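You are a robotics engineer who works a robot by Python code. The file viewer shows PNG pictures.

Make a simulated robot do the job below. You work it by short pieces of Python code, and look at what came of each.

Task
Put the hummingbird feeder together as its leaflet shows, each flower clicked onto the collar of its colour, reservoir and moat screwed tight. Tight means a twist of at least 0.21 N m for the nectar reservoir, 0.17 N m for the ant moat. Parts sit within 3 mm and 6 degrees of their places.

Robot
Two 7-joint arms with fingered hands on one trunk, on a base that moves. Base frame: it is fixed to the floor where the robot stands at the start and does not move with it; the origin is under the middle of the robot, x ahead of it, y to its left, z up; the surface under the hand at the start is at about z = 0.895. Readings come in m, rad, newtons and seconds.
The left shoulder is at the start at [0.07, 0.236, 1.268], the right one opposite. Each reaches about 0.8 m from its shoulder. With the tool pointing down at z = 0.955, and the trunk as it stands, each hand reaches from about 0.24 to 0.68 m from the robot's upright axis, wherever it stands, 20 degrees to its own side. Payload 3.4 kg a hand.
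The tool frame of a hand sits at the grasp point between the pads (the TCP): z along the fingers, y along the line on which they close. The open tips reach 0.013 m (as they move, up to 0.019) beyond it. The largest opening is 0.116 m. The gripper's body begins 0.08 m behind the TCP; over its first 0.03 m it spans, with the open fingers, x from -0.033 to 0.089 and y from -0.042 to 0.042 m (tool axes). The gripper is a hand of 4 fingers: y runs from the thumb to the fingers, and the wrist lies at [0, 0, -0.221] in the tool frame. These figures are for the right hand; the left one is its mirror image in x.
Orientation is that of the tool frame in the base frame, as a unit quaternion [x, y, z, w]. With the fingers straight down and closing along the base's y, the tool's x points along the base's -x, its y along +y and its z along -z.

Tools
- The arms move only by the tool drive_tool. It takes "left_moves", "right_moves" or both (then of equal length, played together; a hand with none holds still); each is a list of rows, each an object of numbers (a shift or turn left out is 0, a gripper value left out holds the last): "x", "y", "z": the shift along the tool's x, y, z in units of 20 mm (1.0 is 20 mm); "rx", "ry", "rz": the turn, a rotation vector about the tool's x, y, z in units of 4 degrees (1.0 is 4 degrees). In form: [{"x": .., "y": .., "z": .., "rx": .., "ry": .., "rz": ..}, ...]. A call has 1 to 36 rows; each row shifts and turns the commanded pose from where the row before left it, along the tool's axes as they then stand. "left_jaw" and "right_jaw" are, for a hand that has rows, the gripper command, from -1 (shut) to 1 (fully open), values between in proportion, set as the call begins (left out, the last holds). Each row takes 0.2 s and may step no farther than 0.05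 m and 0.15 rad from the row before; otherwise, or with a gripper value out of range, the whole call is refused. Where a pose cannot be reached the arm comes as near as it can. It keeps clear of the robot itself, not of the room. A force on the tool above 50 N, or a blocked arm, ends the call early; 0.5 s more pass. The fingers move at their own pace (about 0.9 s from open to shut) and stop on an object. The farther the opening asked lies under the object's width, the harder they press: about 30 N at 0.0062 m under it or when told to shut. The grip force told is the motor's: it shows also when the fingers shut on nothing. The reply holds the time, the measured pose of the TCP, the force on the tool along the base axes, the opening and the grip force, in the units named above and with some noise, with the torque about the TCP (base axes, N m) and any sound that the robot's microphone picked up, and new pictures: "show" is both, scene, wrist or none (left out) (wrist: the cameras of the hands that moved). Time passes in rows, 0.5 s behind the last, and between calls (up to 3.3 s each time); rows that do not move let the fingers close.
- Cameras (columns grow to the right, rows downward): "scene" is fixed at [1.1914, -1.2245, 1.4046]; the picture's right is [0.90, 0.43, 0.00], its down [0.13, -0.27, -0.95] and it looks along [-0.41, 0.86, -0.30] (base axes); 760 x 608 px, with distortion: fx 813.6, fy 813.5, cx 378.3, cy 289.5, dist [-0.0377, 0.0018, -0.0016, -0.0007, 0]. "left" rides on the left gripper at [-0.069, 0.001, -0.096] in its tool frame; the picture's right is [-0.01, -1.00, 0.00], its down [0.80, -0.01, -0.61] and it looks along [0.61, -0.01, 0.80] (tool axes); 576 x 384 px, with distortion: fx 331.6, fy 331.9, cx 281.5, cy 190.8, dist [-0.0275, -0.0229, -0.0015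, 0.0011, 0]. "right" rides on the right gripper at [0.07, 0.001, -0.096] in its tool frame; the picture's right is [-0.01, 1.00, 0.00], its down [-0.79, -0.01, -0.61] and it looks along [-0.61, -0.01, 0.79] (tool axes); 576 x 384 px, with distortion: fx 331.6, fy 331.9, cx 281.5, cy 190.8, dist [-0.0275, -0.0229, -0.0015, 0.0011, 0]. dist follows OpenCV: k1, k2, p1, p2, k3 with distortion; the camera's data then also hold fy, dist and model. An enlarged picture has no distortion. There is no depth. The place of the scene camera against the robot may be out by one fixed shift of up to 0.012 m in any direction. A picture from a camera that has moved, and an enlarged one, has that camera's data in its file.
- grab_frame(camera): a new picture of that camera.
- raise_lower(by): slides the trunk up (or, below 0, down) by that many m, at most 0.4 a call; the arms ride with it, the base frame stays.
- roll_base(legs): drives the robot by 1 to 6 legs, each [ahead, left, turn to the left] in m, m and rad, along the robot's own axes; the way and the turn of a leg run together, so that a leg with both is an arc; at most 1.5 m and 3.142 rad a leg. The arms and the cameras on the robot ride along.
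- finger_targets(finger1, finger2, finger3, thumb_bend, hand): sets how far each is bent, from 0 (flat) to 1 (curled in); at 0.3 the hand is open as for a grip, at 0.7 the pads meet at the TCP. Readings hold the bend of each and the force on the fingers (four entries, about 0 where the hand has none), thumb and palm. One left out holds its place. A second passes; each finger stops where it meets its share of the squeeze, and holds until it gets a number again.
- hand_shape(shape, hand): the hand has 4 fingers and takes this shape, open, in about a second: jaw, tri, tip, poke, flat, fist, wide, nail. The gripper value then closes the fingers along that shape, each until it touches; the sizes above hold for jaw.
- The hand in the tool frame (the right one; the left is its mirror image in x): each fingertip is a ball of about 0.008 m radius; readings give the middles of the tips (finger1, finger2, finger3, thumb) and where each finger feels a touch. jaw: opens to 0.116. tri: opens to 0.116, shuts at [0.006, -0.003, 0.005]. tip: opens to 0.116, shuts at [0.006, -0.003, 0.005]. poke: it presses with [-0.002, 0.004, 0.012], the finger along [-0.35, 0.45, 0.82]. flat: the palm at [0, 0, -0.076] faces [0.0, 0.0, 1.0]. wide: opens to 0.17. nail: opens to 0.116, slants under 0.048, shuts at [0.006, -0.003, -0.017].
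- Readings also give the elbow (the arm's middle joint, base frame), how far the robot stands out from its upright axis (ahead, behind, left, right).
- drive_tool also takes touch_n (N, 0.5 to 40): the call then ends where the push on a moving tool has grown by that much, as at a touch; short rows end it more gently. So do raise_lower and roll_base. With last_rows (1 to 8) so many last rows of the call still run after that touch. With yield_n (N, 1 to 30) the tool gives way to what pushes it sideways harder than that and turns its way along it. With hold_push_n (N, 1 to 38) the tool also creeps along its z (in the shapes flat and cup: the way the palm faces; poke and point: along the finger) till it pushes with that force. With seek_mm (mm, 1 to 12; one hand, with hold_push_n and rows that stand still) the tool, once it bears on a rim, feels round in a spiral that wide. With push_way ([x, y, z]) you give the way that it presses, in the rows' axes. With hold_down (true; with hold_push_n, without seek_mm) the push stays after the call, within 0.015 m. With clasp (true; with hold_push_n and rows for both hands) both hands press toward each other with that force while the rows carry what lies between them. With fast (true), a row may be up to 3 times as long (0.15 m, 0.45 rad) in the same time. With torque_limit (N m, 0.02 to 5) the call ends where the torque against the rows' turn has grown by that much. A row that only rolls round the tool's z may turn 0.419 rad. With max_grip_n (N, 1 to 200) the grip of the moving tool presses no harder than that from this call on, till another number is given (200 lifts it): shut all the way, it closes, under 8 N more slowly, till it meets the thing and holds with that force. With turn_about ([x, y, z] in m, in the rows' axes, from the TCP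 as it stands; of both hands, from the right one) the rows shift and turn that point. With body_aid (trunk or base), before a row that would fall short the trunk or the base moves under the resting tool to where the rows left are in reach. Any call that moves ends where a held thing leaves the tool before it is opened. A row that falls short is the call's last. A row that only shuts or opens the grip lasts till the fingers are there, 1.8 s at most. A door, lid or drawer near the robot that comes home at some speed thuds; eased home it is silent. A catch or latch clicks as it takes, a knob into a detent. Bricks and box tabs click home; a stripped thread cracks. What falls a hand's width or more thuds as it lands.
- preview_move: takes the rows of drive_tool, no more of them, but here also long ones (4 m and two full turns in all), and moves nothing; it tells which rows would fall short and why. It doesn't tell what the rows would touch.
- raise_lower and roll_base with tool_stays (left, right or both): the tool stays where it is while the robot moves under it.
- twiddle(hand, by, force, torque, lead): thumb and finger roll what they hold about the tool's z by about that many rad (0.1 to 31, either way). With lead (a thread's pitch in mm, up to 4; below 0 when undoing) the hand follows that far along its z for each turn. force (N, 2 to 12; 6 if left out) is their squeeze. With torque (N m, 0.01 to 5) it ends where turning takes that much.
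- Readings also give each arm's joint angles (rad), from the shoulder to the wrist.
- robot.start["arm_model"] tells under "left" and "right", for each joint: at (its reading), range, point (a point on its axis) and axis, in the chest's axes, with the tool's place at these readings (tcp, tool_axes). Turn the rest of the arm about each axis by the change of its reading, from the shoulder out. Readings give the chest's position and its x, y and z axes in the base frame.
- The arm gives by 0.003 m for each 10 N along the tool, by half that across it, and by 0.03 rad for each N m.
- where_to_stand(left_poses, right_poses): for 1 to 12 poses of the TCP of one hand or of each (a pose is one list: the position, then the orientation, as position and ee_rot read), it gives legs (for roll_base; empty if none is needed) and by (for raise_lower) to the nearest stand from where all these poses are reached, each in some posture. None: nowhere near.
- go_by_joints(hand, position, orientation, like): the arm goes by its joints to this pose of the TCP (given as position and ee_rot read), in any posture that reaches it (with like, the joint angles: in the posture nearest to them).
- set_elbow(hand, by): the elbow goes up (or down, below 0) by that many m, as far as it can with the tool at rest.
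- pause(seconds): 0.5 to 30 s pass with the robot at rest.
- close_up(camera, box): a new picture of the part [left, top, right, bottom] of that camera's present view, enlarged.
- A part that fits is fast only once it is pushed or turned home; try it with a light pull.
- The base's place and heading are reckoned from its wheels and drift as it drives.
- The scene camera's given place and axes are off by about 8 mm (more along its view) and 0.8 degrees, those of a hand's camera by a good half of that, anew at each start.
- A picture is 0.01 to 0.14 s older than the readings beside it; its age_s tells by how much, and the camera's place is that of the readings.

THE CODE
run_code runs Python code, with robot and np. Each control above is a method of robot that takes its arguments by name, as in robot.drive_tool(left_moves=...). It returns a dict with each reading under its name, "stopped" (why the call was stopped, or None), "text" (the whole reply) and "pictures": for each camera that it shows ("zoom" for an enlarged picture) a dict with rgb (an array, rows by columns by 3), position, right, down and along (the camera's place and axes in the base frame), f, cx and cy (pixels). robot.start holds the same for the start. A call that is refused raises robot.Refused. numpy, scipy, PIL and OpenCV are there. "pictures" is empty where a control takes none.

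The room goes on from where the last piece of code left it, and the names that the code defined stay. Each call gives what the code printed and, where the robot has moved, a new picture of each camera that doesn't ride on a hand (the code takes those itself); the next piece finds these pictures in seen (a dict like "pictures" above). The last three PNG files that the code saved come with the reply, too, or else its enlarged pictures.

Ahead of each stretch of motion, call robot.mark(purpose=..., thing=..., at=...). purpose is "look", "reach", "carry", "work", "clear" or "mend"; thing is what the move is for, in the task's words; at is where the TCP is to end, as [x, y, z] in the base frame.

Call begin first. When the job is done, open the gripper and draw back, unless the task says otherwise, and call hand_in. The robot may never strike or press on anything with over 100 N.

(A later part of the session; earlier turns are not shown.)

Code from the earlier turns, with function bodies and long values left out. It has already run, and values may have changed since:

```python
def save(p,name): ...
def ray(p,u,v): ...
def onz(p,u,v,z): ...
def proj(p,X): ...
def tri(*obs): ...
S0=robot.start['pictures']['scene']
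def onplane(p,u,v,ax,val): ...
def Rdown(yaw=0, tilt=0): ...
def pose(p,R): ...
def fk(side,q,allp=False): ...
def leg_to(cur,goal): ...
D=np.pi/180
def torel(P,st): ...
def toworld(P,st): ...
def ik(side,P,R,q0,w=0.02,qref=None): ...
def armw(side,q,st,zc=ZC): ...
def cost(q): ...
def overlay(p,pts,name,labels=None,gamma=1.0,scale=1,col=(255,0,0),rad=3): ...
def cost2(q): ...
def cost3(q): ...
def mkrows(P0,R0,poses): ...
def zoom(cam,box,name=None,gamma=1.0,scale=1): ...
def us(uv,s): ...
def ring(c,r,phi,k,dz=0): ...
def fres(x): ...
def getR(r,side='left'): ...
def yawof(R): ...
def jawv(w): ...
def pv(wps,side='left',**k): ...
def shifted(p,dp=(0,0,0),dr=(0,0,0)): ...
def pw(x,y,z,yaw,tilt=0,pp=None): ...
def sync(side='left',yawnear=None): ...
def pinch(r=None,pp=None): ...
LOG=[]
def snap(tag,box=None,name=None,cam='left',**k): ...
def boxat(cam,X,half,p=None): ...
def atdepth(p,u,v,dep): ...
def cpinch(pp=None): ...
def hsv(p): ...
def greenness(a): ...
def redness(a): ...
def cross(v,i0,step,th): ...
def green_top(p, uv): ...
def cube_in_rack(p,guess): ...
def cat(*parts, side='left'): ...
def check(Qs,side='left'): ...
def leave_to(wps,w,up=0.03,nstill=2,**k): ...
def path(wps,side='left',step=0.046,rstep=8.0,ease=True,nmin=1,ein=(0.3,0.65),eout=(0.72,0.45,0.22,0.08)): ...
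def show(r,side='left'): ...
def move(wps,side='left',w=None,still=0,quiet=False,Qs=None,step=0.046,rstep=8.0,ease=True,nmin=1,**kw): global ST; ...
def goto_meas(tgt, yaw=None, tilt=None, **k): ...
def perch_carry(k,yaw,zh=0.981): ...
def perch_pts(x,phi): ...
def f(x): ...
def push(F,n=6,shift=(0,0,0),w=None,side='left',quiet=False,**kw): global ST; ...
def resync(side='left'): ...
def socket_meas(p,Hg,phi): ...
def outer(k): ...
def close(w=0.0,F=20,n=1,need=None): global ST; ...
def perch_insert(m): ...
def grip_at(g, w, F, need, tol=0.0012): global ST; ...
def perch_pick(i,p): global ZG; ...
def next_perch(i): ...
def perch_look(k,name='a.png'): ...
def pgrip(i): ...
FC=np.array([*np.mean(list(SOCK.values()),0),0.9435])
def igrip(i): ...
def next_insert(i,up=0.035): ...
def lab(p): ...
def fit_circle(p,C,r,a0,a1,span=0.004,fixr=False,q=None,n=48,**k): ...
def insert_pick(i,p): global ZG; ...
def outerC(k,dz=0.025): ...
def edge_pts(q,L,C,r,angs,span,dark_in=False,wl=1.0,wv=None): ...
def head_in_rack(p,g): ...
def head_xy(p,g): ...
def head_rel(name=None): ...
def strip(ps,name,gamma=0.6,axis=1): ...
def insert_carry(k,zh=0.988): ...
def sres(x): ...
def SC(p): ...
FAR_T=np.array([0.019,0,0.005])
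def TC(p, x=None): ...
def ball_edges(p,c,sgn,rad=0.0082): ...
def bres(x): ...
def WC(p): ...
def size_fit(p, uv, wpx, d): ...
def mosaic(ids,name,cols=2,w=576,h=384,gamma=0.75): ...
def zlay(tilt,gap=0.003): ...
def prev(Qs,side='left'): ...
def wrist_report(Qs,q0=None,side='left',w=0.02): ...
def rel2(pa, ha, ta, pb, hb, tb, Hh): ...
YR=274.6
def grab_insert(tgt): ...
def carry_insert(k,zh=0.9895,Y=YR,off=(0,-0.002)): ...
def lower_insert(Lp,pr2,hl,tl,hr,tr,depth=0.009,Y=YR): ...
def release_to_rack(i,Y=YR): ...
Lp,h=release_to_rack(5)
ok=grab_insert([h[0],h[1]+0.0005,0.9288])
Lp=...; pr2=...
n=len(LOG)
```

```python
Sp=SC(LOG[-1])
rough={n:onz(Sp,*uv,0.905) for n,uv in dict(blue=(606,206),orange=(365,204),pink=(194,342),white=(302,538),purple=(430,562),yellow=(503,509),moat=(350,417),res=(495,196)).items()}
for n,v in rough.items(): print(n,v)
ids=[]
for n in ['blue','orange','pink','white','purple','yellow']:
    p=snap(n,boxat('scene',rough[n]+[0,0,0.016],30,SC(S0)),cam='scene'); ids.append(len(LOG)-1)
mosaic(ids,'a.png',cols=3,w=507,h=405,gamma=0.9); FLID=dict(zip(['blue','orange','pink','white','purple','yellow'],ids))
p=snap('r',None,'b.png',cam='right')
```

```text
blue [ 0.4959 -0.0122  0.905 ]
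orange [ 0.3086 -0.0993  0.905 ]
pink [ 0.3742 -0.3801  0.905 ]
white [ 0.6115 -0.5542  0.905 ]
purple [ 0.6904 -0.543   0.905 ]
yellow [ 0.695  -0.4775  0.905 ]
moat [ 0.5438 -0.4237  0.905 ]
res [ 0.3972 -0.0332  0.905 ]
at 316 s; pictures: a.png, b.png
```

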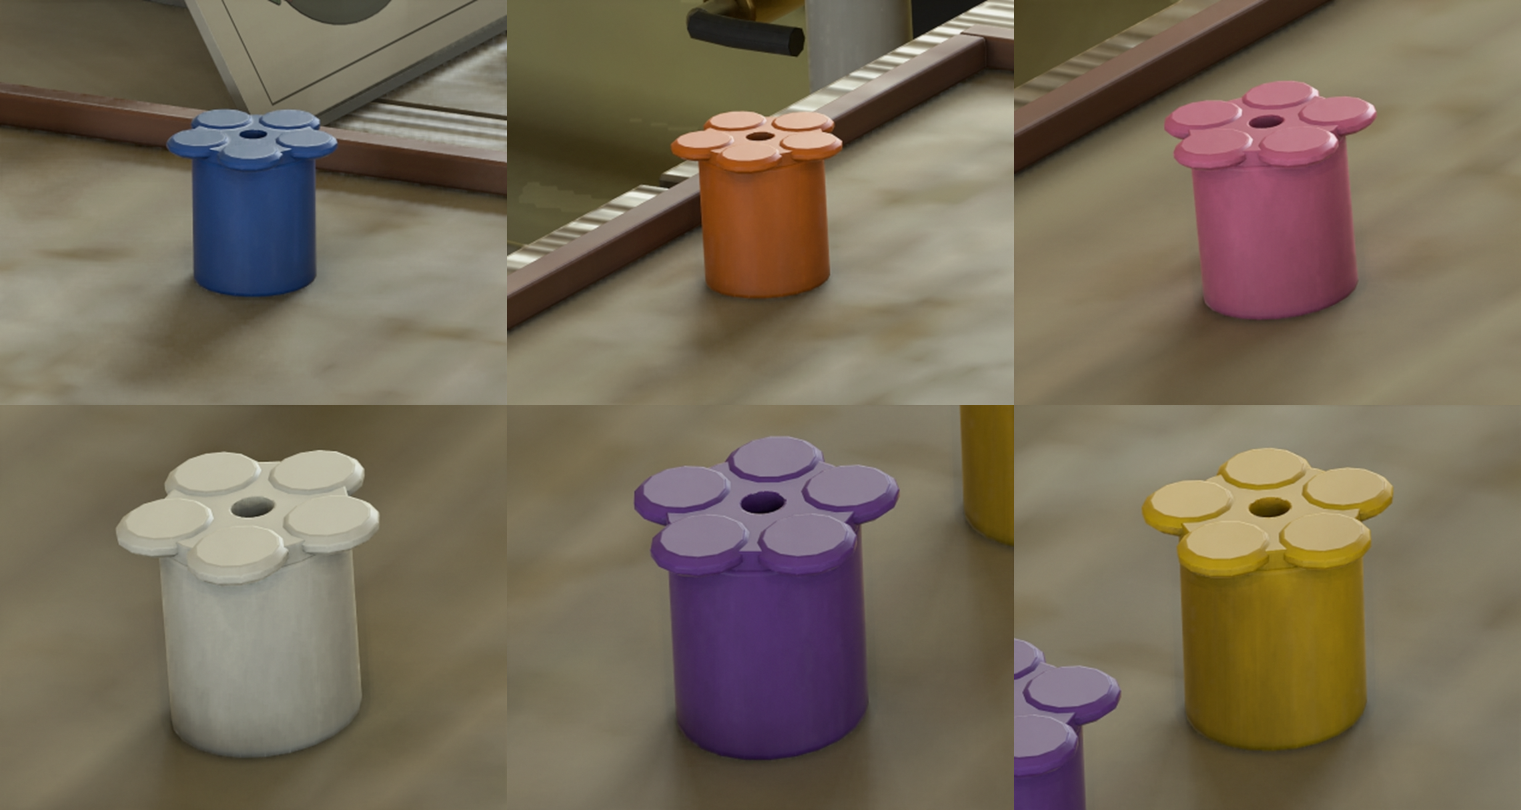

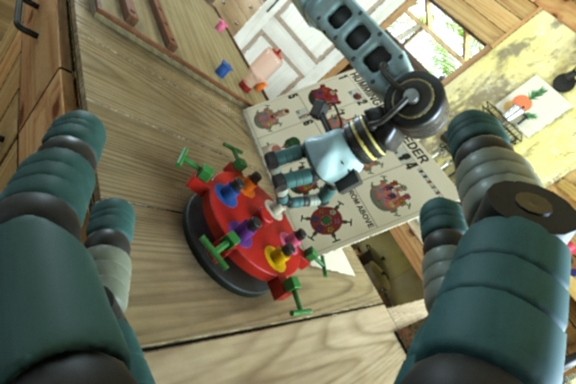

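```python
p=snap('above',[290,198,362,246],'a.png',cam='right',scale=2,gamma=0.8); Pab=p
p=snap('res',boxat('scene',rough['res']+[0,0,0.065],65,SC(S0)),'b.png',cam='scene'); Pres=p
p=snap('moat',boxat('scene',rough['moat']+[0,0,0.02],35,SC(S0)),'c.png',cam='scene'); Pmoat=p
```

```text
at 316 s; pictures: a.png, b.png, c.png
```

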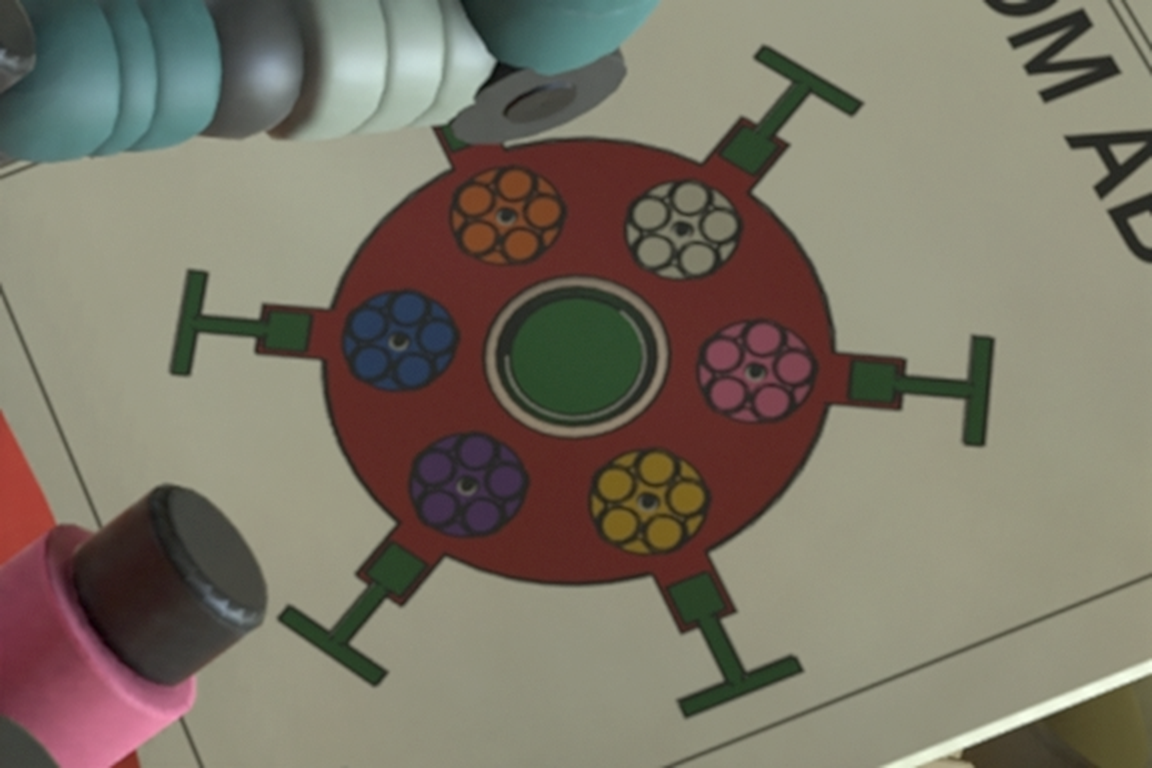

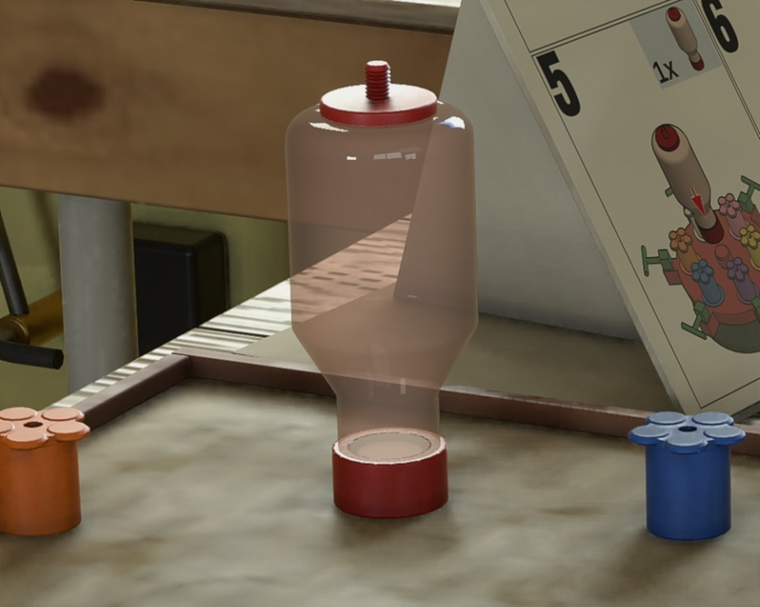

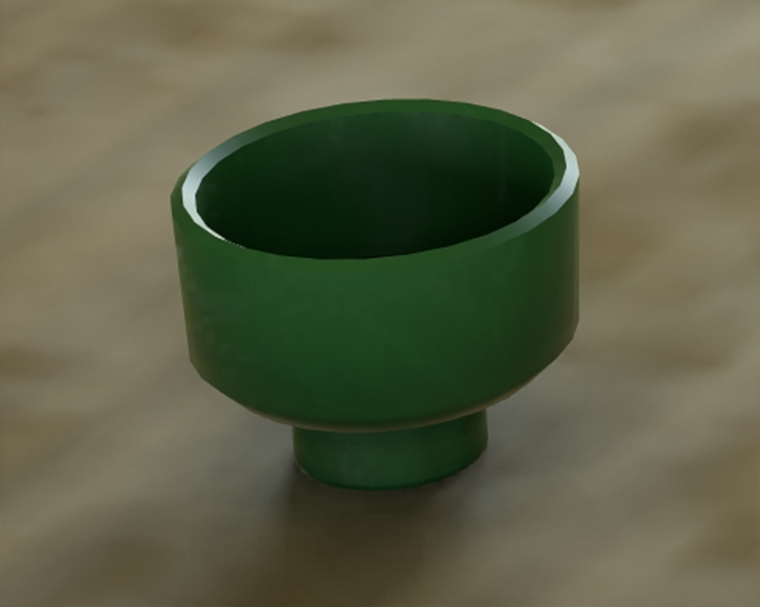

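```python
k=760/507
pet=dict(blue=((253,134),[(250,153),(307,142),(290,119),(221,119),(196,141)]),
 orange=((760,136),[(749,155),(811,144),(803,121),(736,120),(703,141)]),
 pink=((1266,121),[(1213,147),(1296,143),(1337,111),(1280,94),(1205,116)]),
 white=((253,507),[(239,546),(332,519),(317,469),(215,471),(167,519)]),
 purple=((763,502),[(704,536),(806,536),(850,487),(776,458),(685,489)]),
 yellow=((1270,507),[(1227,541),(1324,533),(1347,488),(1265,467),(1190,499)]))
FL={}
for j,(n,(c0,ps_)) in enumerate(pet.items()):
    P=SC(LOG[FLID[n]]); ox,oy=(j%3)*507,(j//3)*405
    f=lambda uv:onz(P,(uv[0]-ox)*k,(uv[1]-oy)*k,0.9375)
    pts=np.array([f(q) for q in ps_]); cc=pts.mean(0); a=np.arctan2(*(pts-cc)[:,[1,0]].T)
    az=(np.angle(np.exp(5j*a).sum())/5/D)%72
    FL[n]=dict(P=cc,az=az); print(n,cc,f(c0),round(az,1),np.linalg.norm(pts-cc,axis=1).mean().round(4),'turn needed',round((20.8-az+36)%72-36,1))
P=SC(Pres); b=onz(P,391,500,0.905); print('res base',b,np.linalg.norm(onz(P,334,500,0.905)-onz(P,448,500,0.905)))
def hz(P,u,v,b):
    o,d=ray(P,u,v); t=np.dot(b[:2]-o[:2],d[:2])/np.dot(d[:2],d[:2]); return o+t*d
for nm,v,ul,ur in [('neck top',446,332,447),('glass neck top',385,337,439),('shoulder',325,292,478),('body top',135,285,473),('cap',100,320,437),('stud top',64,365,390)]:
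    A=hz(P,ul,v,b);B=hz(P,ur,v,b); print(nm,((A+B)/2).round(4),np.linalg.norm(A-B).round(4))
P=SC(Pmoat); b=onz(P,391,452,0.905); print('moat',b,np.linalg.norm(onz(P,295,460,0.905)-onz(P,487,444,0.905)))
for nm,l,r_ in [('rim',(171,198),(579,162)),('cup bottom',(189,355),(578,318))]:
    A=hz(P,*l,b);B=hz(P,*r_,b); print(nm,((A+B)/2).round(4),np.linalg.norm(A-B).round(4))
```

```text
blue [ 0.4973 -0.0146  0.9375] [ 0.4971 -0.0142  0.9375] 8.0 0.0126 turn needed 12.8
orange [ 0.3114 -0.1016  0.9375] [ 0.3113 -0.1016  0.9375] 6.4 0.0127 turn needed 14.4
pink [ 0.3764 -0.3809  0.9375] [ 0.376  -0.3805  0.9375] 49.8 0.0125 turn needed -29.0
white [ 0.6123 -0.5535  0.9375] [ 0.6127 -0.5542  0.9375] 10.2 0.0123 turn needed 10.6
purple [ 0.691  -0.5419  0.9375] [ 0.691  -0.5422  0.9375] 45.4 0.0119 turn needed -24.6
yellow [ 0.6954 -0.4765  0.9375] [ 0.6956 -0.4769  0.9375] 54.2 0.0121 turn needed -33.4
res base [ 0.3994 -0.0353  0.905 ] 0.03642586891785592
neck top [ 0.3998 -0.0354  0.9233] 0.0363
glass neck top [ 0.4    -0.0352  0.9438] 0.0321
shoulder [ 0.4002 -0.0356  0.9639] 0.0582
body top [ 0.4007 -0.0352  1.0261] 0.0581
cap [ 0.4007 -0.0348  1.0373] 0.0361
stud top [ 0.4006 -0.0346  1.0488] 0.0077
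moat [ 0.5449 -0.4253  0.905 ] 0.02409496970420835
rim [ 0.5457 -0.4254  0.9434] 0.0506
cup bottom [ 0.5454 -0.4256  0.9216] 0.0486
at 316 s; pictures: none, as the robot has not moved
```

```python
c=cpinch()
Q1=cat(('still',3),([pw(c[0],c[1],c[2]+0.018,YR,8)],dict(step=0.009,ease=False)))
robot.mark(purpose='clear',thing='insert in white collar',at=[float(v) for v in Q1[-1][:3]])
r=move(None,Qs=Q1,w=0.026,quiet=True)
B=FL['blue']['P']; TF=32
wps=[pw(c[0],c[1]-0.05,1.005,270,9),pw(0.57,0.2,1.005,240,18,FAR_T),pw(0.53,0.03,0.985,214,30,FAR_T),pw(B[0]+0.010,B[1]+0.006,0.965,210,TF,FAR_T)]
Qs=path(wps); check(Qs)
robot.mark(purpose='reach',thing='blue flower',at=[float(v) for v in Qs[-1][:3]])
r=move(None,Qs=Qs,w=0.048)
r=robot.hand_shape(shape='tip',hand='left'); ST=r; PP=FAR_T; show(r)
p=snap('fl hover',[190,150,370,270],'a.png',scale=2); Lp=p
pr=snap('r',boxat('right',[FC[0],FC[1],0.95],85),'b.png',cam='right',gamma=0.8,scale=2)
```

```text
t 322.4 stop: None | pinch [ 0.5181 -0.0028  0.9823] F [0.5, 0.1, 0.3] w 0.0483 g 0.0 q [1.012, 1.902, -1.477, 1.881, -2.155, 0.906, -0.162] {}
   err mm [ 0.4 -0.2 -1.9] deg [ 0.33 -0.07  0.05] rows 14 elbow [0.8448, -0.0713, 1.3034]
t 323.3 stop: None | pinch [ 0.5079 -0.0086  0.9631] F [0.1, 0.3, -0.5] w 0.1139 g 0.1 q [1.012, 1.902, -1.477, 1.881, -2.155, 0.906, -0.162] {}
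at 323 s; pictures: scene, a.png, b.png
```

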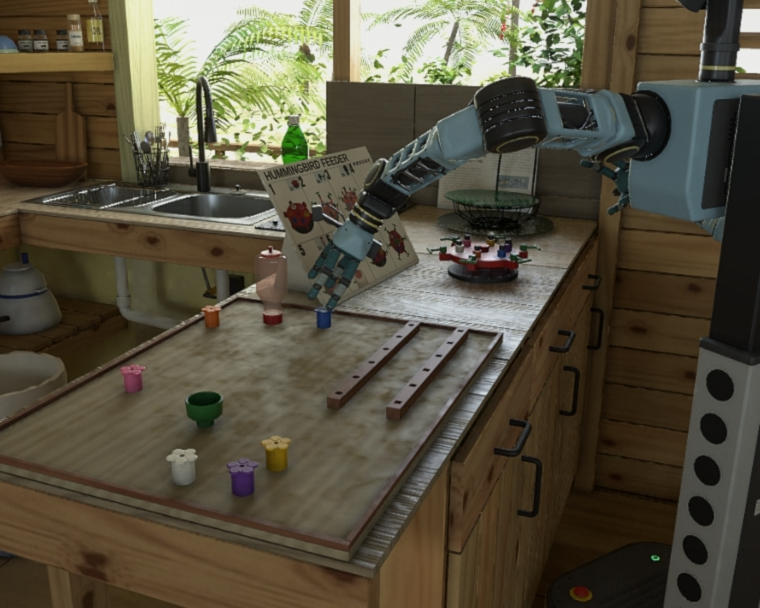

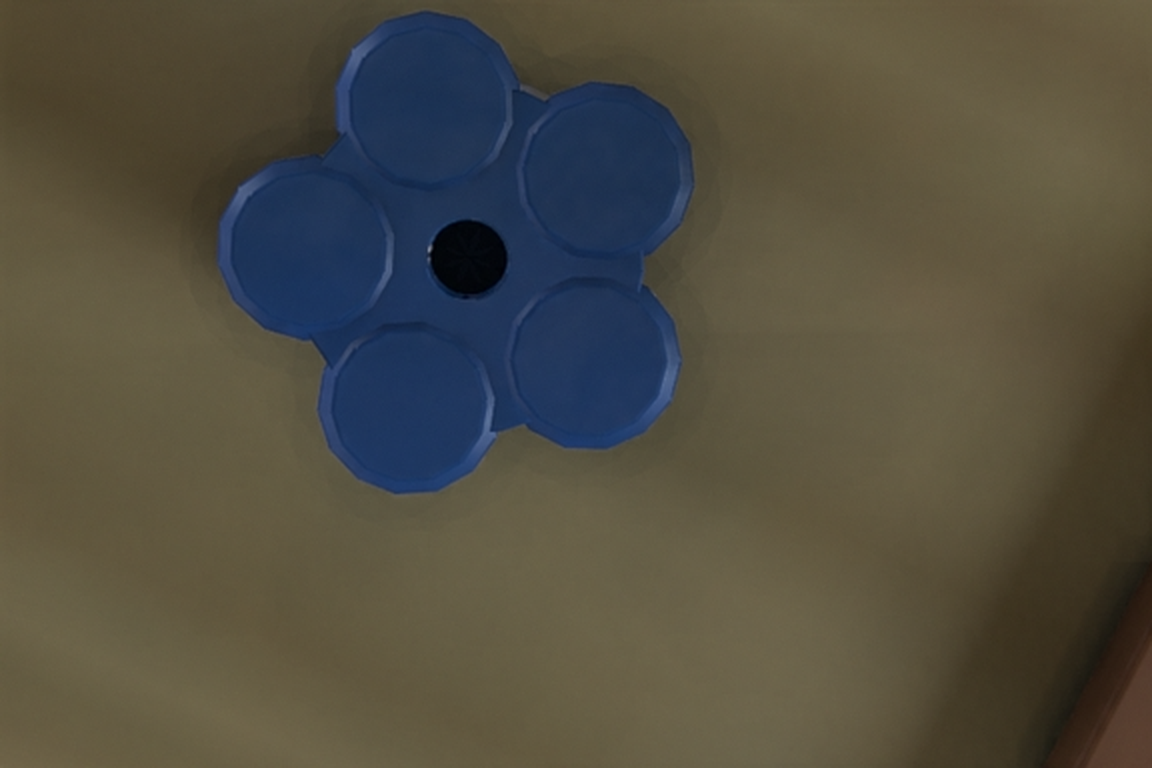

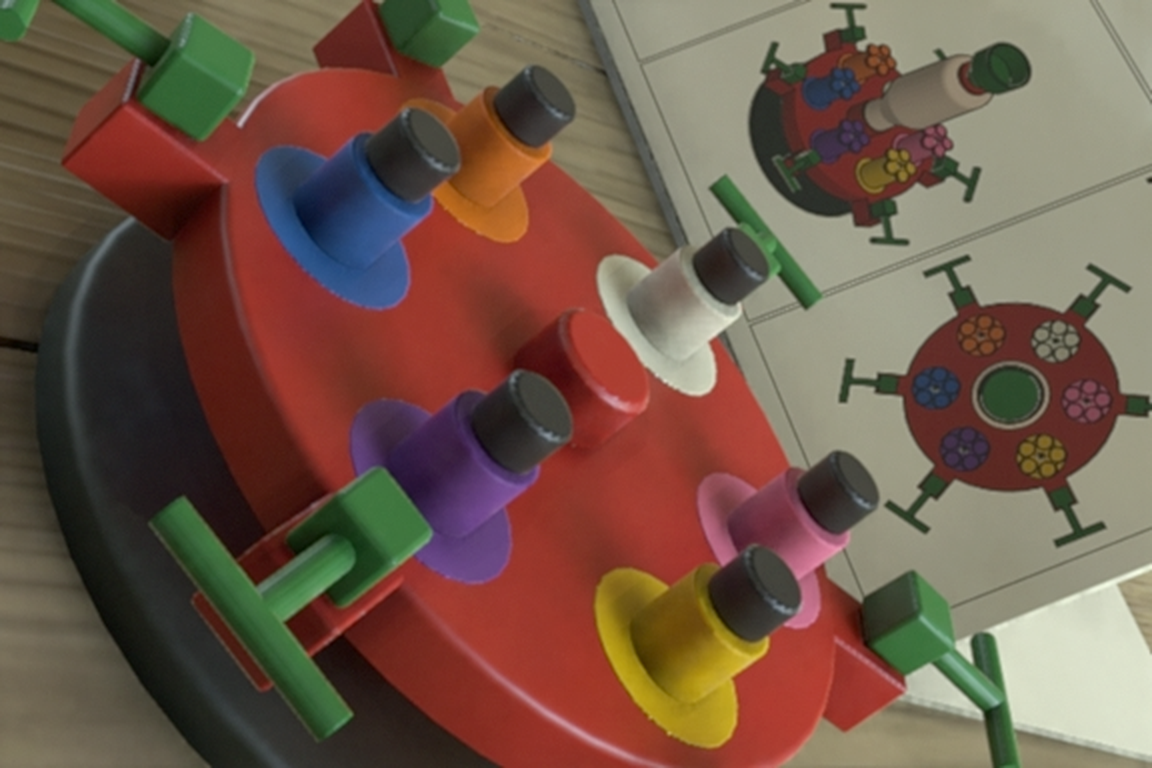

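```python
def flower_from(p,pts,scale=2,z=0.9380):
    W=WC(p); P=np.array([onz(W,*us(q,scale),z) for q in pts]); cc=P.mean(0); a=np.arctan2(*(P-cc)[:,[1,0]].T)
    az=(np.angle(np.exp(5j*a).sum())/5/D)%72; print('flower',cc,'az',round(az,1),'r',np.linalg.norm(P-cc,axis=1).mean().round(5)); return cc,az
cc,az=flower_from(Lp,[(428,100),(605,170),(595,362),(406,407),(306,247)])
def grab_flower(cc,Y,T,name,z=0.9245,F=2):
    c0=cpinch(); c=c0+np.array([cc[0],cc[1],z])-pinch()
    Qs=path([pw(c[0],c[1],c[2]+0.018,Y,T),pw(*c,Y,T)],step=0.009,ease=False); check(Qs)
    robot.mark(purpose='reach',thing=name+' flower',at=[float(v) for v in Qs[-1][:3]])
    r=move(None,Qs=Qs,still=1,w=0.050,max_grip_n=200)
    return r
r=grab_flower(cc,210,TF,'blue')
p=snap('fl pre',[190,170,370,290],'a.png')
ps=snap('s',boxat('scene',[cc[0],cc[1],0.93],25,SC(S0)),'b.png',cam='scene',gamma=0.8)
```

```text
flower [ 0.5027 -0.0209  0.938 ] az 8.5 r 0.01236
t 325.0 stop: None | pinch [ 0.5013 -0.0196  0.9267] F [-0.7, -0.2, 0.2] w 0.0493 g 0.0 q [0.97, 1.84, -1.545, 1.789, -2.208, 0.803, -0.113] {}
   err mm [-0.9  1.2  0.3] deg [ 0.33 -0.07  0.05] rows 6 elbow [0.8334, -0.0632, 1.2958]
at 325 s; pictures: scene, a.png, b.png
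```

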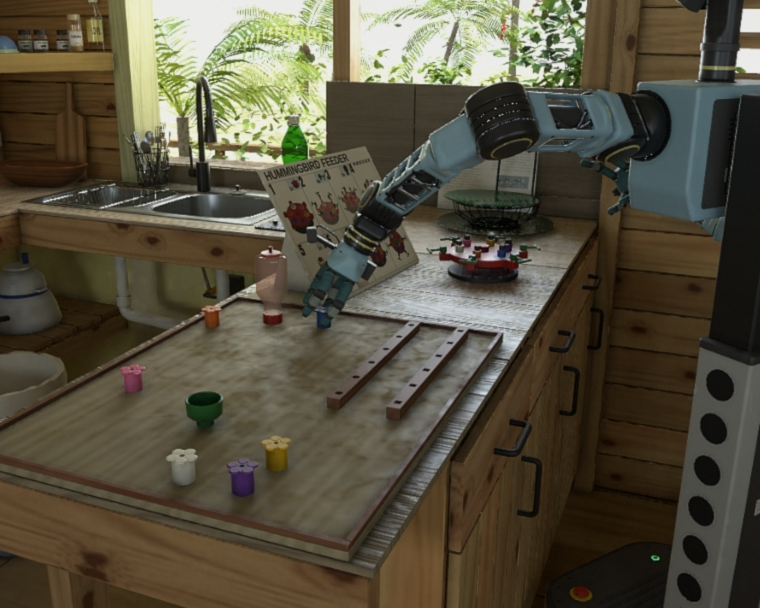

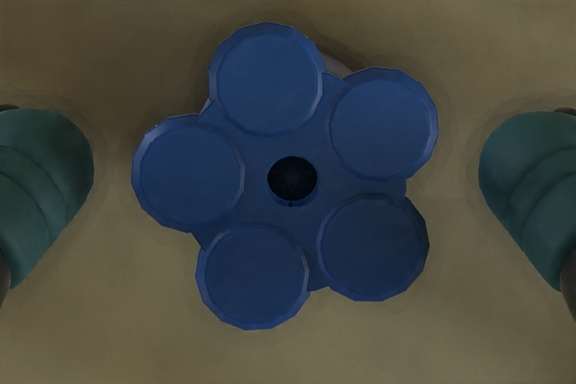

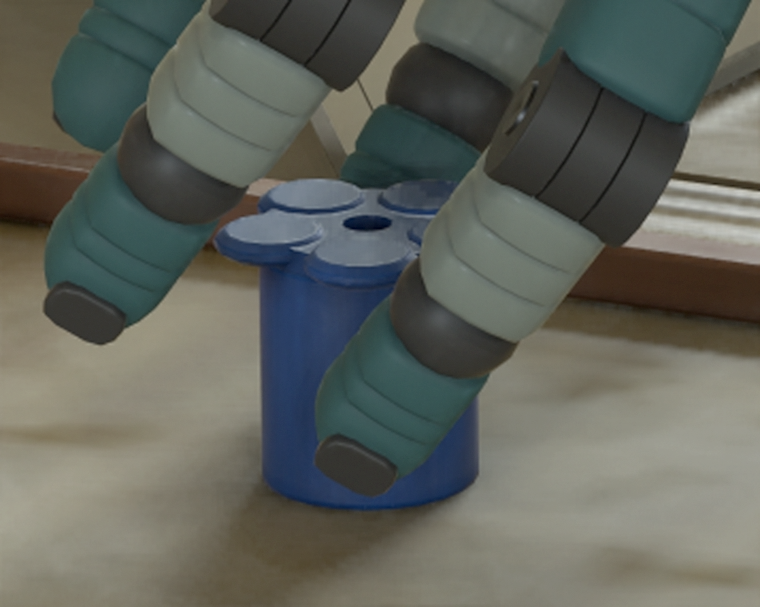

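```python
r=close(0.0,1.5,n=1,need=0.3)
i1=len(LOG)
p=snap('fl grip',[190,170,370,290])
ps=snap('s',boxat('scene',[cc[0],cc[1],0.93],25,SC(S0)),cam='scene')
ff=r['left_finger forces']; gap=r['left_fingertips'][1][1]-r['left_fingertips'][2][1]; print(gap)
if min(ff[1],ff[2])>0.5 and 0.035<gap<0.046:
    c=cpinch(); robot.mark(purpose='carry',thing='blue flower',at=[0.68,0.455,1.0]); r=move([pw(c[0],c[1],c[2]+0.008,210,TF)],still=1); print(r['left_fingertips'],r['left_finger forces'])
p=snap('fl lift',[190,170,370,290])
ps=snap('s',boxat('scene',[cc[0],cc[1],0.93],25,SC(S0)),cam='scene')
mosaic([i1,i1+1,i1+2,i1+3],'a.png')
```

```text
t 330.2 stop: None | pinch [ 0.5012 -0.0196  0.9268] F [0.0, 0.2, -0.7] w 0.0045 g 1.1 q [0.97, 1.84, -1.545, 1.789, -2.208, 0.803, -0.113] {'left_mean force': [0.05, 0.09, -0.08]}
   tips [[-0.0186, 0.0095, 0.0051], [0.0195, 0.0195, 0.0058], [0.0185, -0.0197, 0.0052], [-0.0186, -0.0044, 0.0042]] [0.1, 1.4, 1.4, 0.1, 0.1, 0.0]
0.0392
t 330.8 stop: None | pinch [ 0.5035 -0.021   0.933 ] F [-0.1, 0.3, 0.5] w 0.0045 g 1.8 q [0.974, 1.852, -1.529, 1.799, -2.192, 0.815, -0.131] {}
   err mm [ 1.4 -0.2 -1.4] deg [0.29 0.07 0.07] rows 2 elbow [0.8349, -0.0665, 1.2945]
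[[-0.0186, 0.0095, 0.0051], [0.0195, 0.0195, 0.0058], [0.0185, -0.0197, 0.0052], [-0.0186, -0.0044, 0.0042]] [0.0, 1.4, 1.4, 0.0, 0.1, 0.0]
at 331 s; pictures: scene, a.png
```

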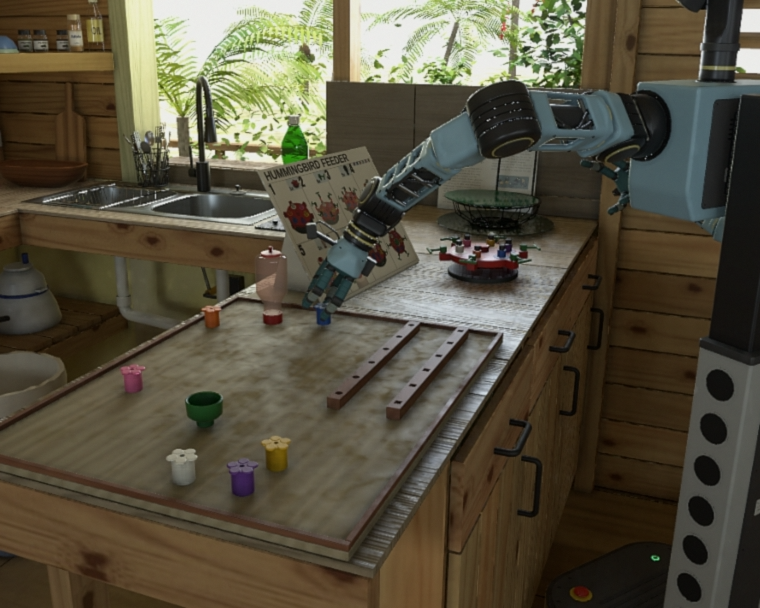

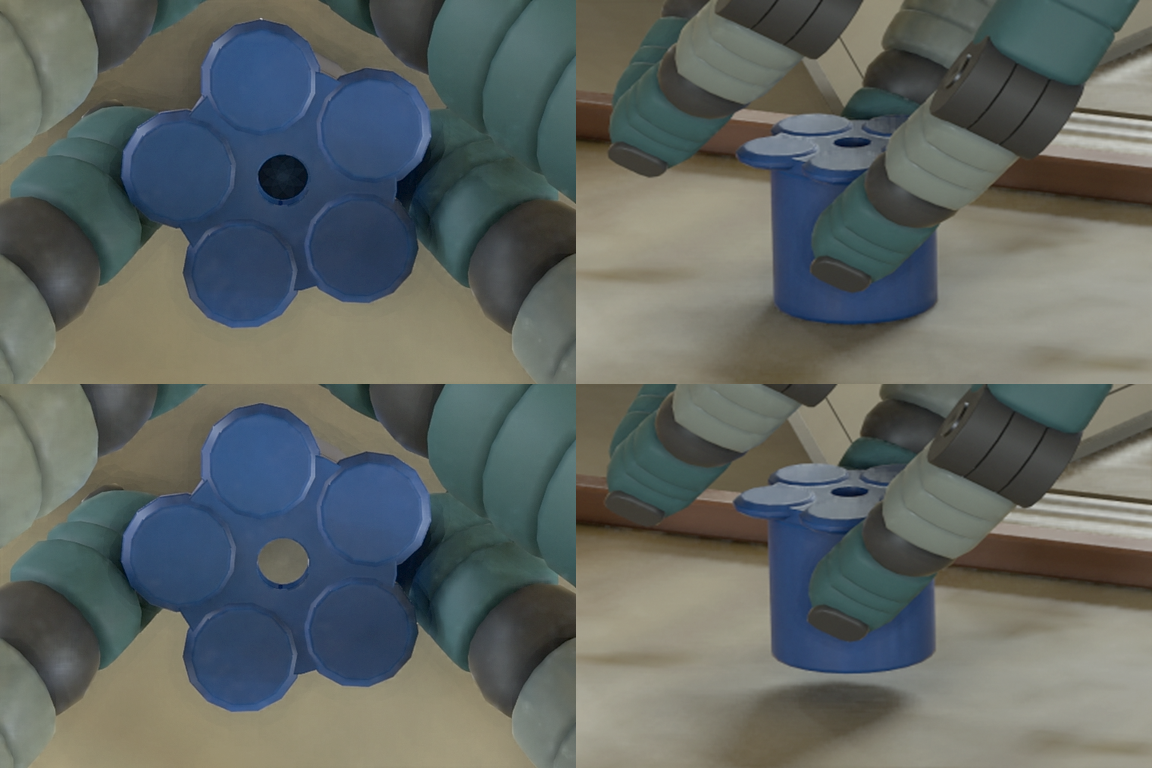

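```python
HOLE={5:np.array([0.6798,0.4555]),4:np.array([0.6323,0.4249]),3:np.array([0.5824,0.4512]),2:np.array([0.5791,0.5061]),1:np.array([0.6265,0.5389]),0:np.array([0.6769,0.5116])}
c=cpinch(); Y=150.3; u=np.array([np.cos(Y*D),np.sin(Y*D)]); Ct=HOLE[5]+0.001*u
for mid in [[pw(0.53,0.03,0.97,205,TF),pw(0.61,0.24,1.0,178,TF),pw(0.672,0.41,1.012,153,TF)]]:
    wps=[pw(c[0]+0.002,c[1]+0.002,c[2]+0.015,210,TF)]+mid+[pw(Ct[0],Ct[1],0.996,Y,TF)]
    Qs=path(wps,step=0.034,rstep=6); print(len(Qs),prev(Qs)[:200])
```

```text
20 every row is in reach
left fingertips at the last pose, as now bent (base frame): [[0.646, 0.465, 1.016], [0.669, 0.439, 0.996], [0.689, 0.474, 0.996], [0.653, 0.476, 1.017]]
at 331 s; pictures: scene
```

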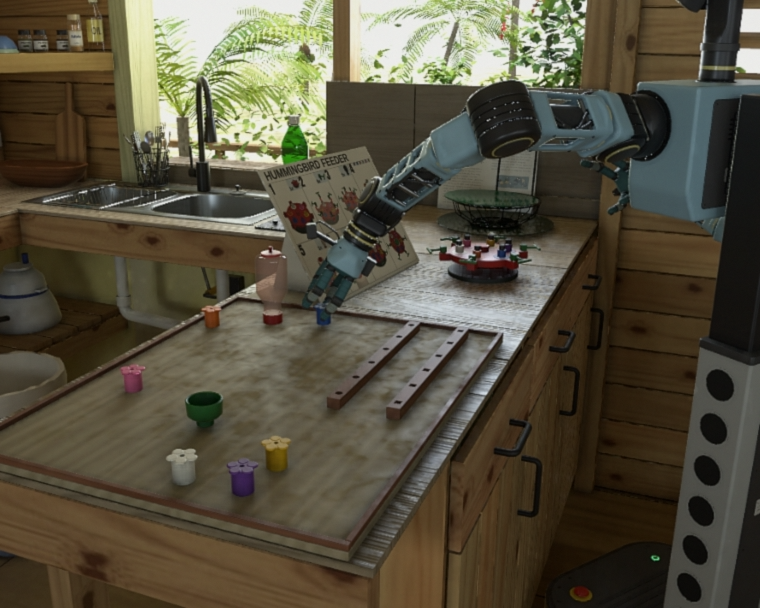

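```python
robot.mark(purpose='carry',thing='blue flower',at=[float(v) for v in Qs[-1][:3]])
r=move(None,Qs=Qs,still=3); print(r['left_finger forces'])
p=snap('fl over',[130,110,430,310],'a.png',scale=2,gamma=0.85); Lp=p
pr2=snap('r',boxat('right',[Ct[0],Ct[1],0.972],40),'b.png',cam='right',gamma=0.75,scale=2)
ps=snap('s',boxat('scene',[Ct[0],Ct[1],0.972],20,SC(S0)),'c.png',cam='scene',gamma=0.8)
```

```text
t 336.0 stop: None | pinch [0.677  0.4578 0.9961] F [1.0, -0.5, 0.3] w 0.0045 g 1.5 q [1.108, 0.894, -1.367, 2.3, -2.442, 1.545, -0.178] {'left_mean force': [0.1, 0.19, -0.16]}
   err mm [-1.9  1.8  0.1] deg [-0.17  0.    0.08] rows 23 elbow [0.6913, 0.1117, 1.1882]
[0.1, 1.3, 1.3, 0.0, 0.0, 0.1]
at 336 s; pictures: scene, a.png, b.png, c.png
```

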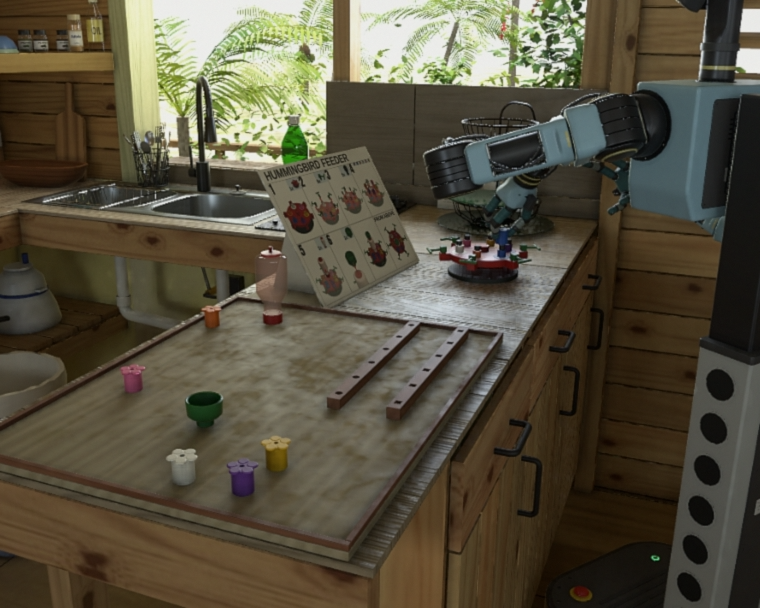

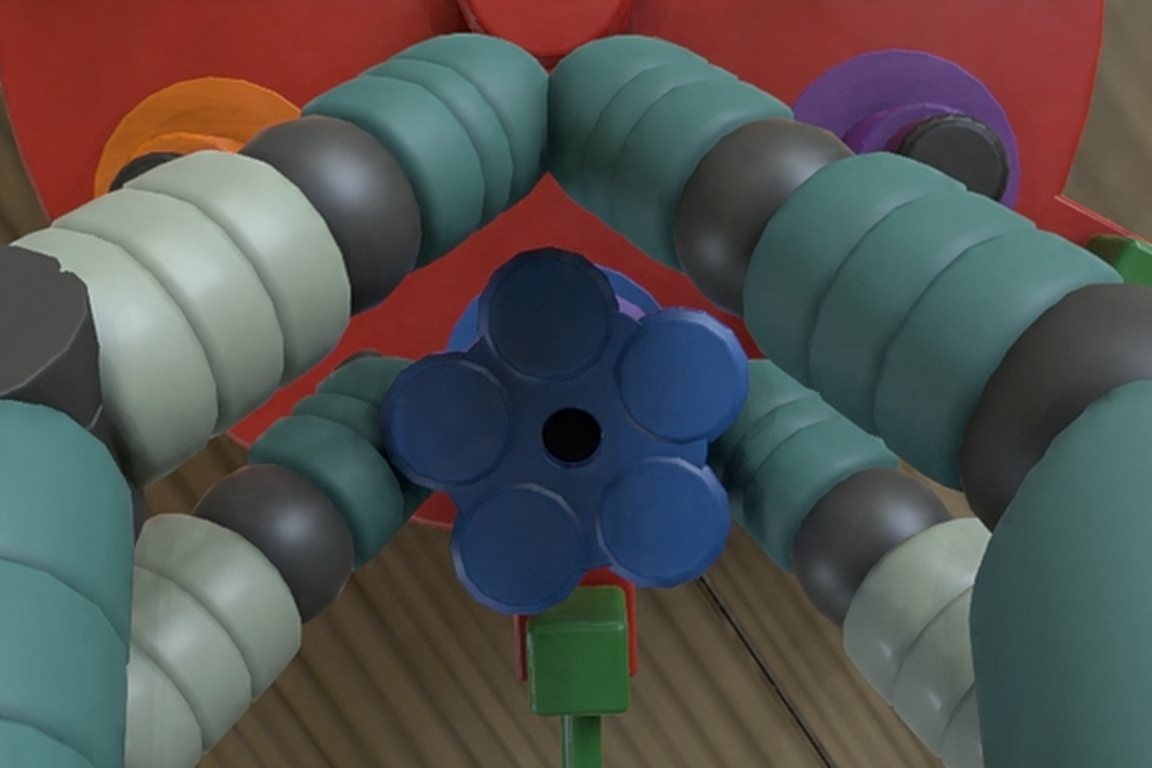

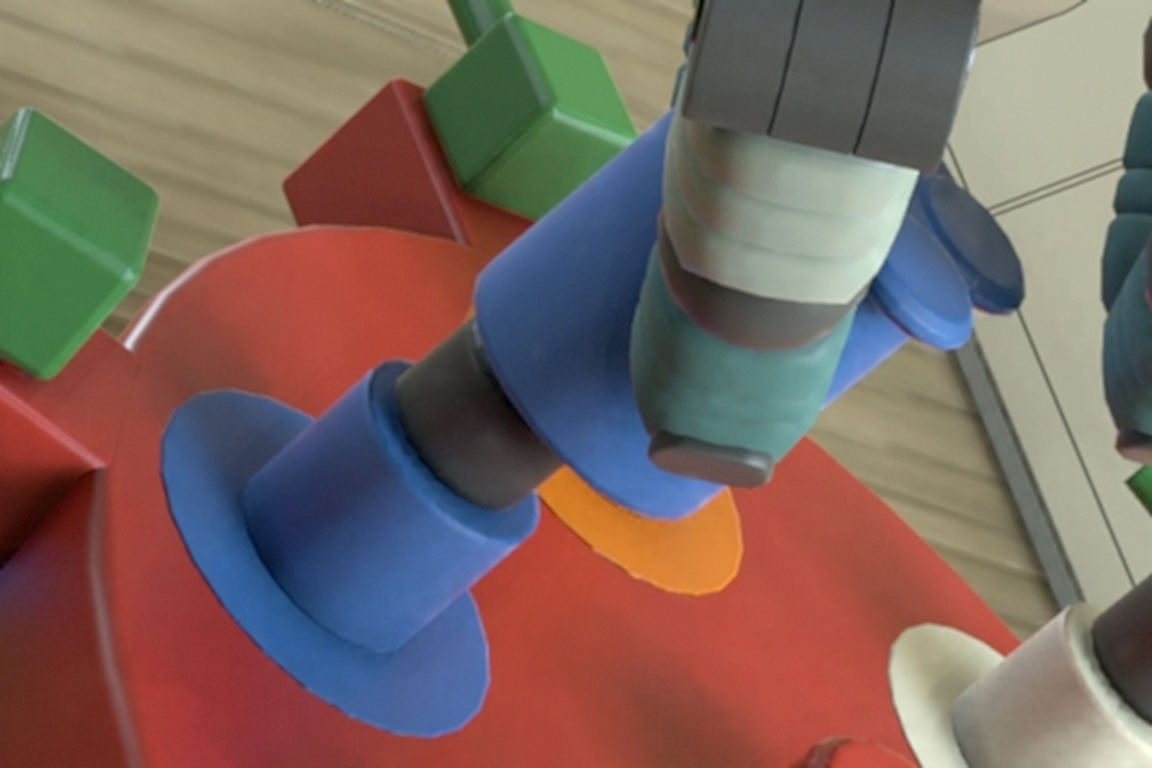

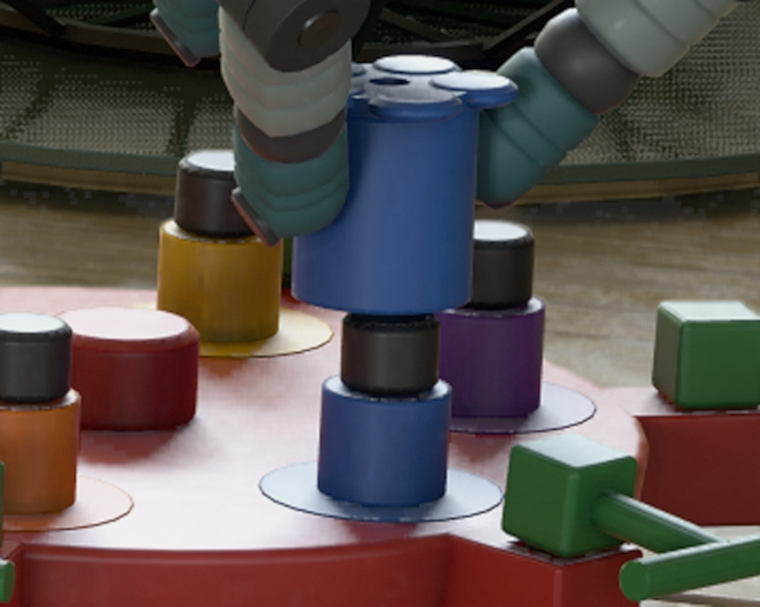

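```python
ps=LOG[-1]; Hh=np.r_[HOLE[5],0.960]
d=rel2(SC(ps),(386.5,387),(382,293.5),pr2,us((454,450),2),us((584,398),2),Hh); print(d*1000, (Hh+d-pinch())*1000)
W=WC(Lp); print('flower top',onz(W,*us((571,437),2),pinch()[2]+0.013)); flower_from(Lp,[(546,314),(682,374),(664,521),(515,548),(445,419)],z=pinch()[2]+0.0135)
```

```text
[-2.237   3.496  12.8499] [  0.5595   1.1937 -23.2614]
flower top [0.675  0.4585 1.0091]
flower [0.6748 0.4586 1.0096] az 17.6 r 0.01238
at 336 s; pictures: none, as the robot has not moved
```

```python
c0=cpinch(); c=c0-np.r_[d[:2],0]+0.7*np.r_[(pinch()-c0)[:2],0]; Y=152.8
Qs=path([pw(c[0],c[1],c0[2]-0.001,Y,TF),pw(c[0],c[1],c0[2]-d[2]+0.002,Y,TF)],step=0.0035,ease=False); check(Qs)
r=move(None,Qs=Qs,still=1); print(r['left_finger forces'])
pr2=snap('r',boxat('right',[Ct[0],Ct[1],0.965],40),'b.png',cam='right',gamma=0.75,scale=2)
ps=snap('s',boxat('scene',[Ct[0],Ct[1],0.965],20,SC(S0)),'c.png',cam='scene',gamma=0.8)
```

```text
t 337.3 stop: None | pinch [0.6802 0.4544 0.9848] F [0.0, 0.3, -1.4] w 0.0045 g 2.0 q [1.107, 0.89, -1.405, 2.297, -2.48, 1.545, -0.117] {}
   err mm [ 0.5  0.7 -0.4] deg [ 0.13  0.1  -0.14] rows 5 elbow [0.6931, 0.111, 1.1845]
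[0.1, 1.2, 1.3, 0.0, 0.0, 0.0]
at 337 s; pictures: scene, b.png, c.png
```

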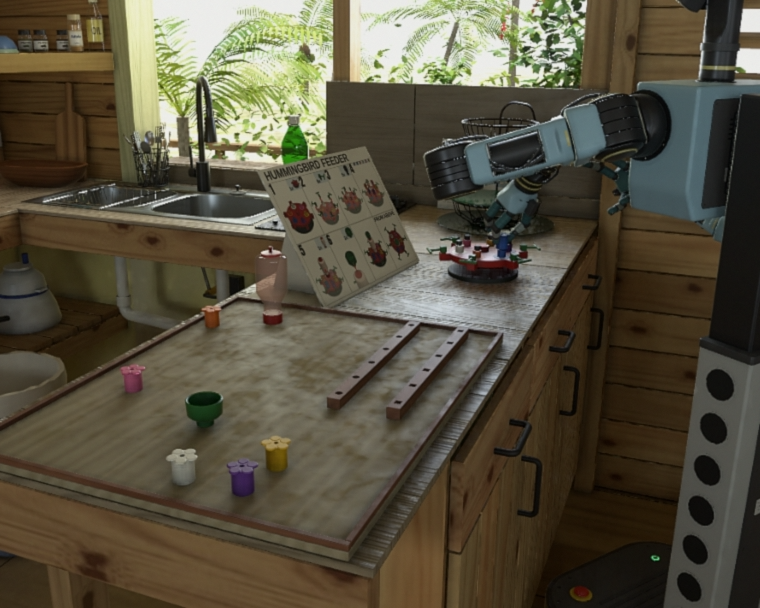

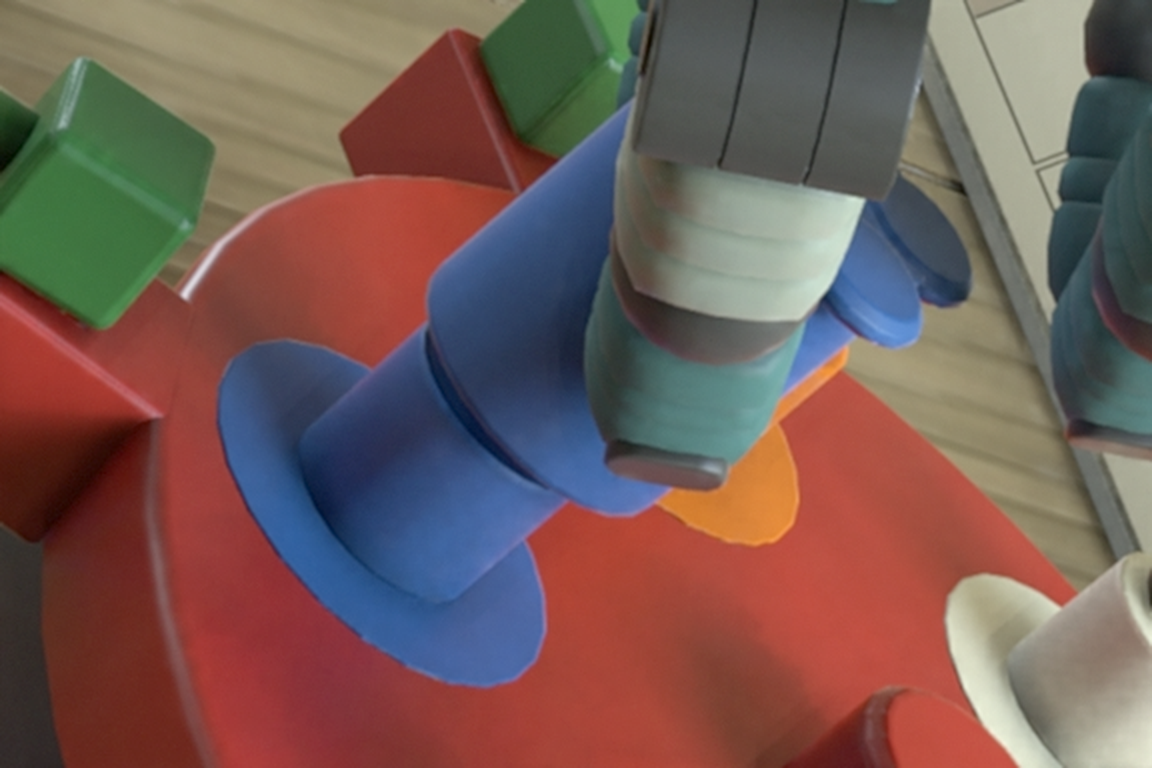

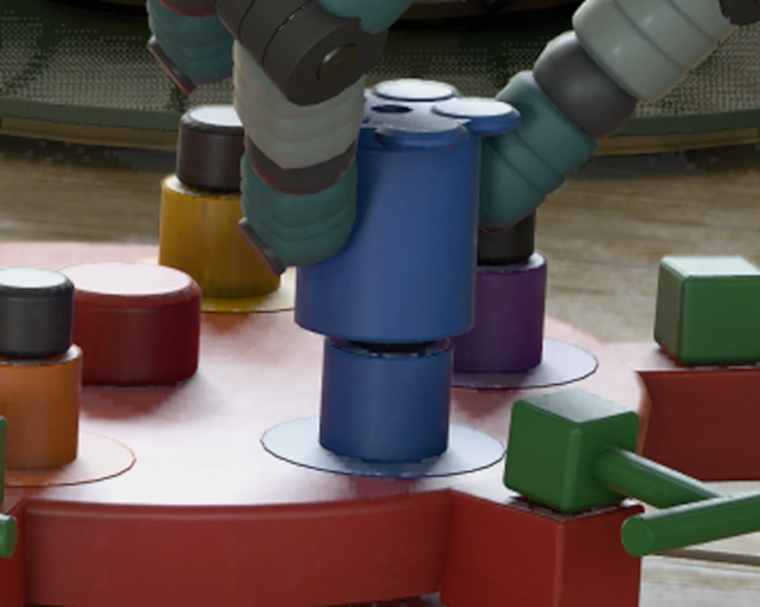

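```python
d=rel2(SC(ps),(388.5,342),(384.5,321),pr2,us((510,400),2),us((536,396),2),Hh); print(d*1000)
assert np.linalg.norm(d[:2])<0.003
c0=cpinch(); c=c0-np.r_[d[:2],0]*0.8
Qs=path([pw(c[0],c[1],c0[2]-0.001,Y,TF),pw(c[0],c[1],c0[2]-d[2]-0.010,Y,TF)],step=0.0028,ease=False); check(Qs)
r=move(None,Qs=Qs,still=1,touch_n=4); print(r['left_finger forces'])
pr2=snap('r',boxat('right',[Ct[0],Ct[1],0.965],40),'b.png',cam='right',gamma=0.75)
ps=snap('s',boxat('scene',[Ct[0],Ct[1],0.965],20,SC(S0)),'c.png',cam='scene',gamma=0.8)
```

```text
[-0.8598  1.0578  2.4977]
t 338.8 stop: None | pinch [0.6805 0.4527 0.9723] F [-0.2, -0.3, 0.1] w 0.0045 g 1.7 q [1.084, 0.892, -1.426, 2.288, -2.513, 1.522, -0.11] {}
   err mm [ 0.1 -0.2 -0.4] deg [ 0.13  0.1  -0.14] rows 6 elbow [0.6985, 0.1078, 1.1797]
[0.0, 1.1, 1.5, 0.1, 0.0, 0.0]
at 339 s; pictures: scene, b.png, c.png
```

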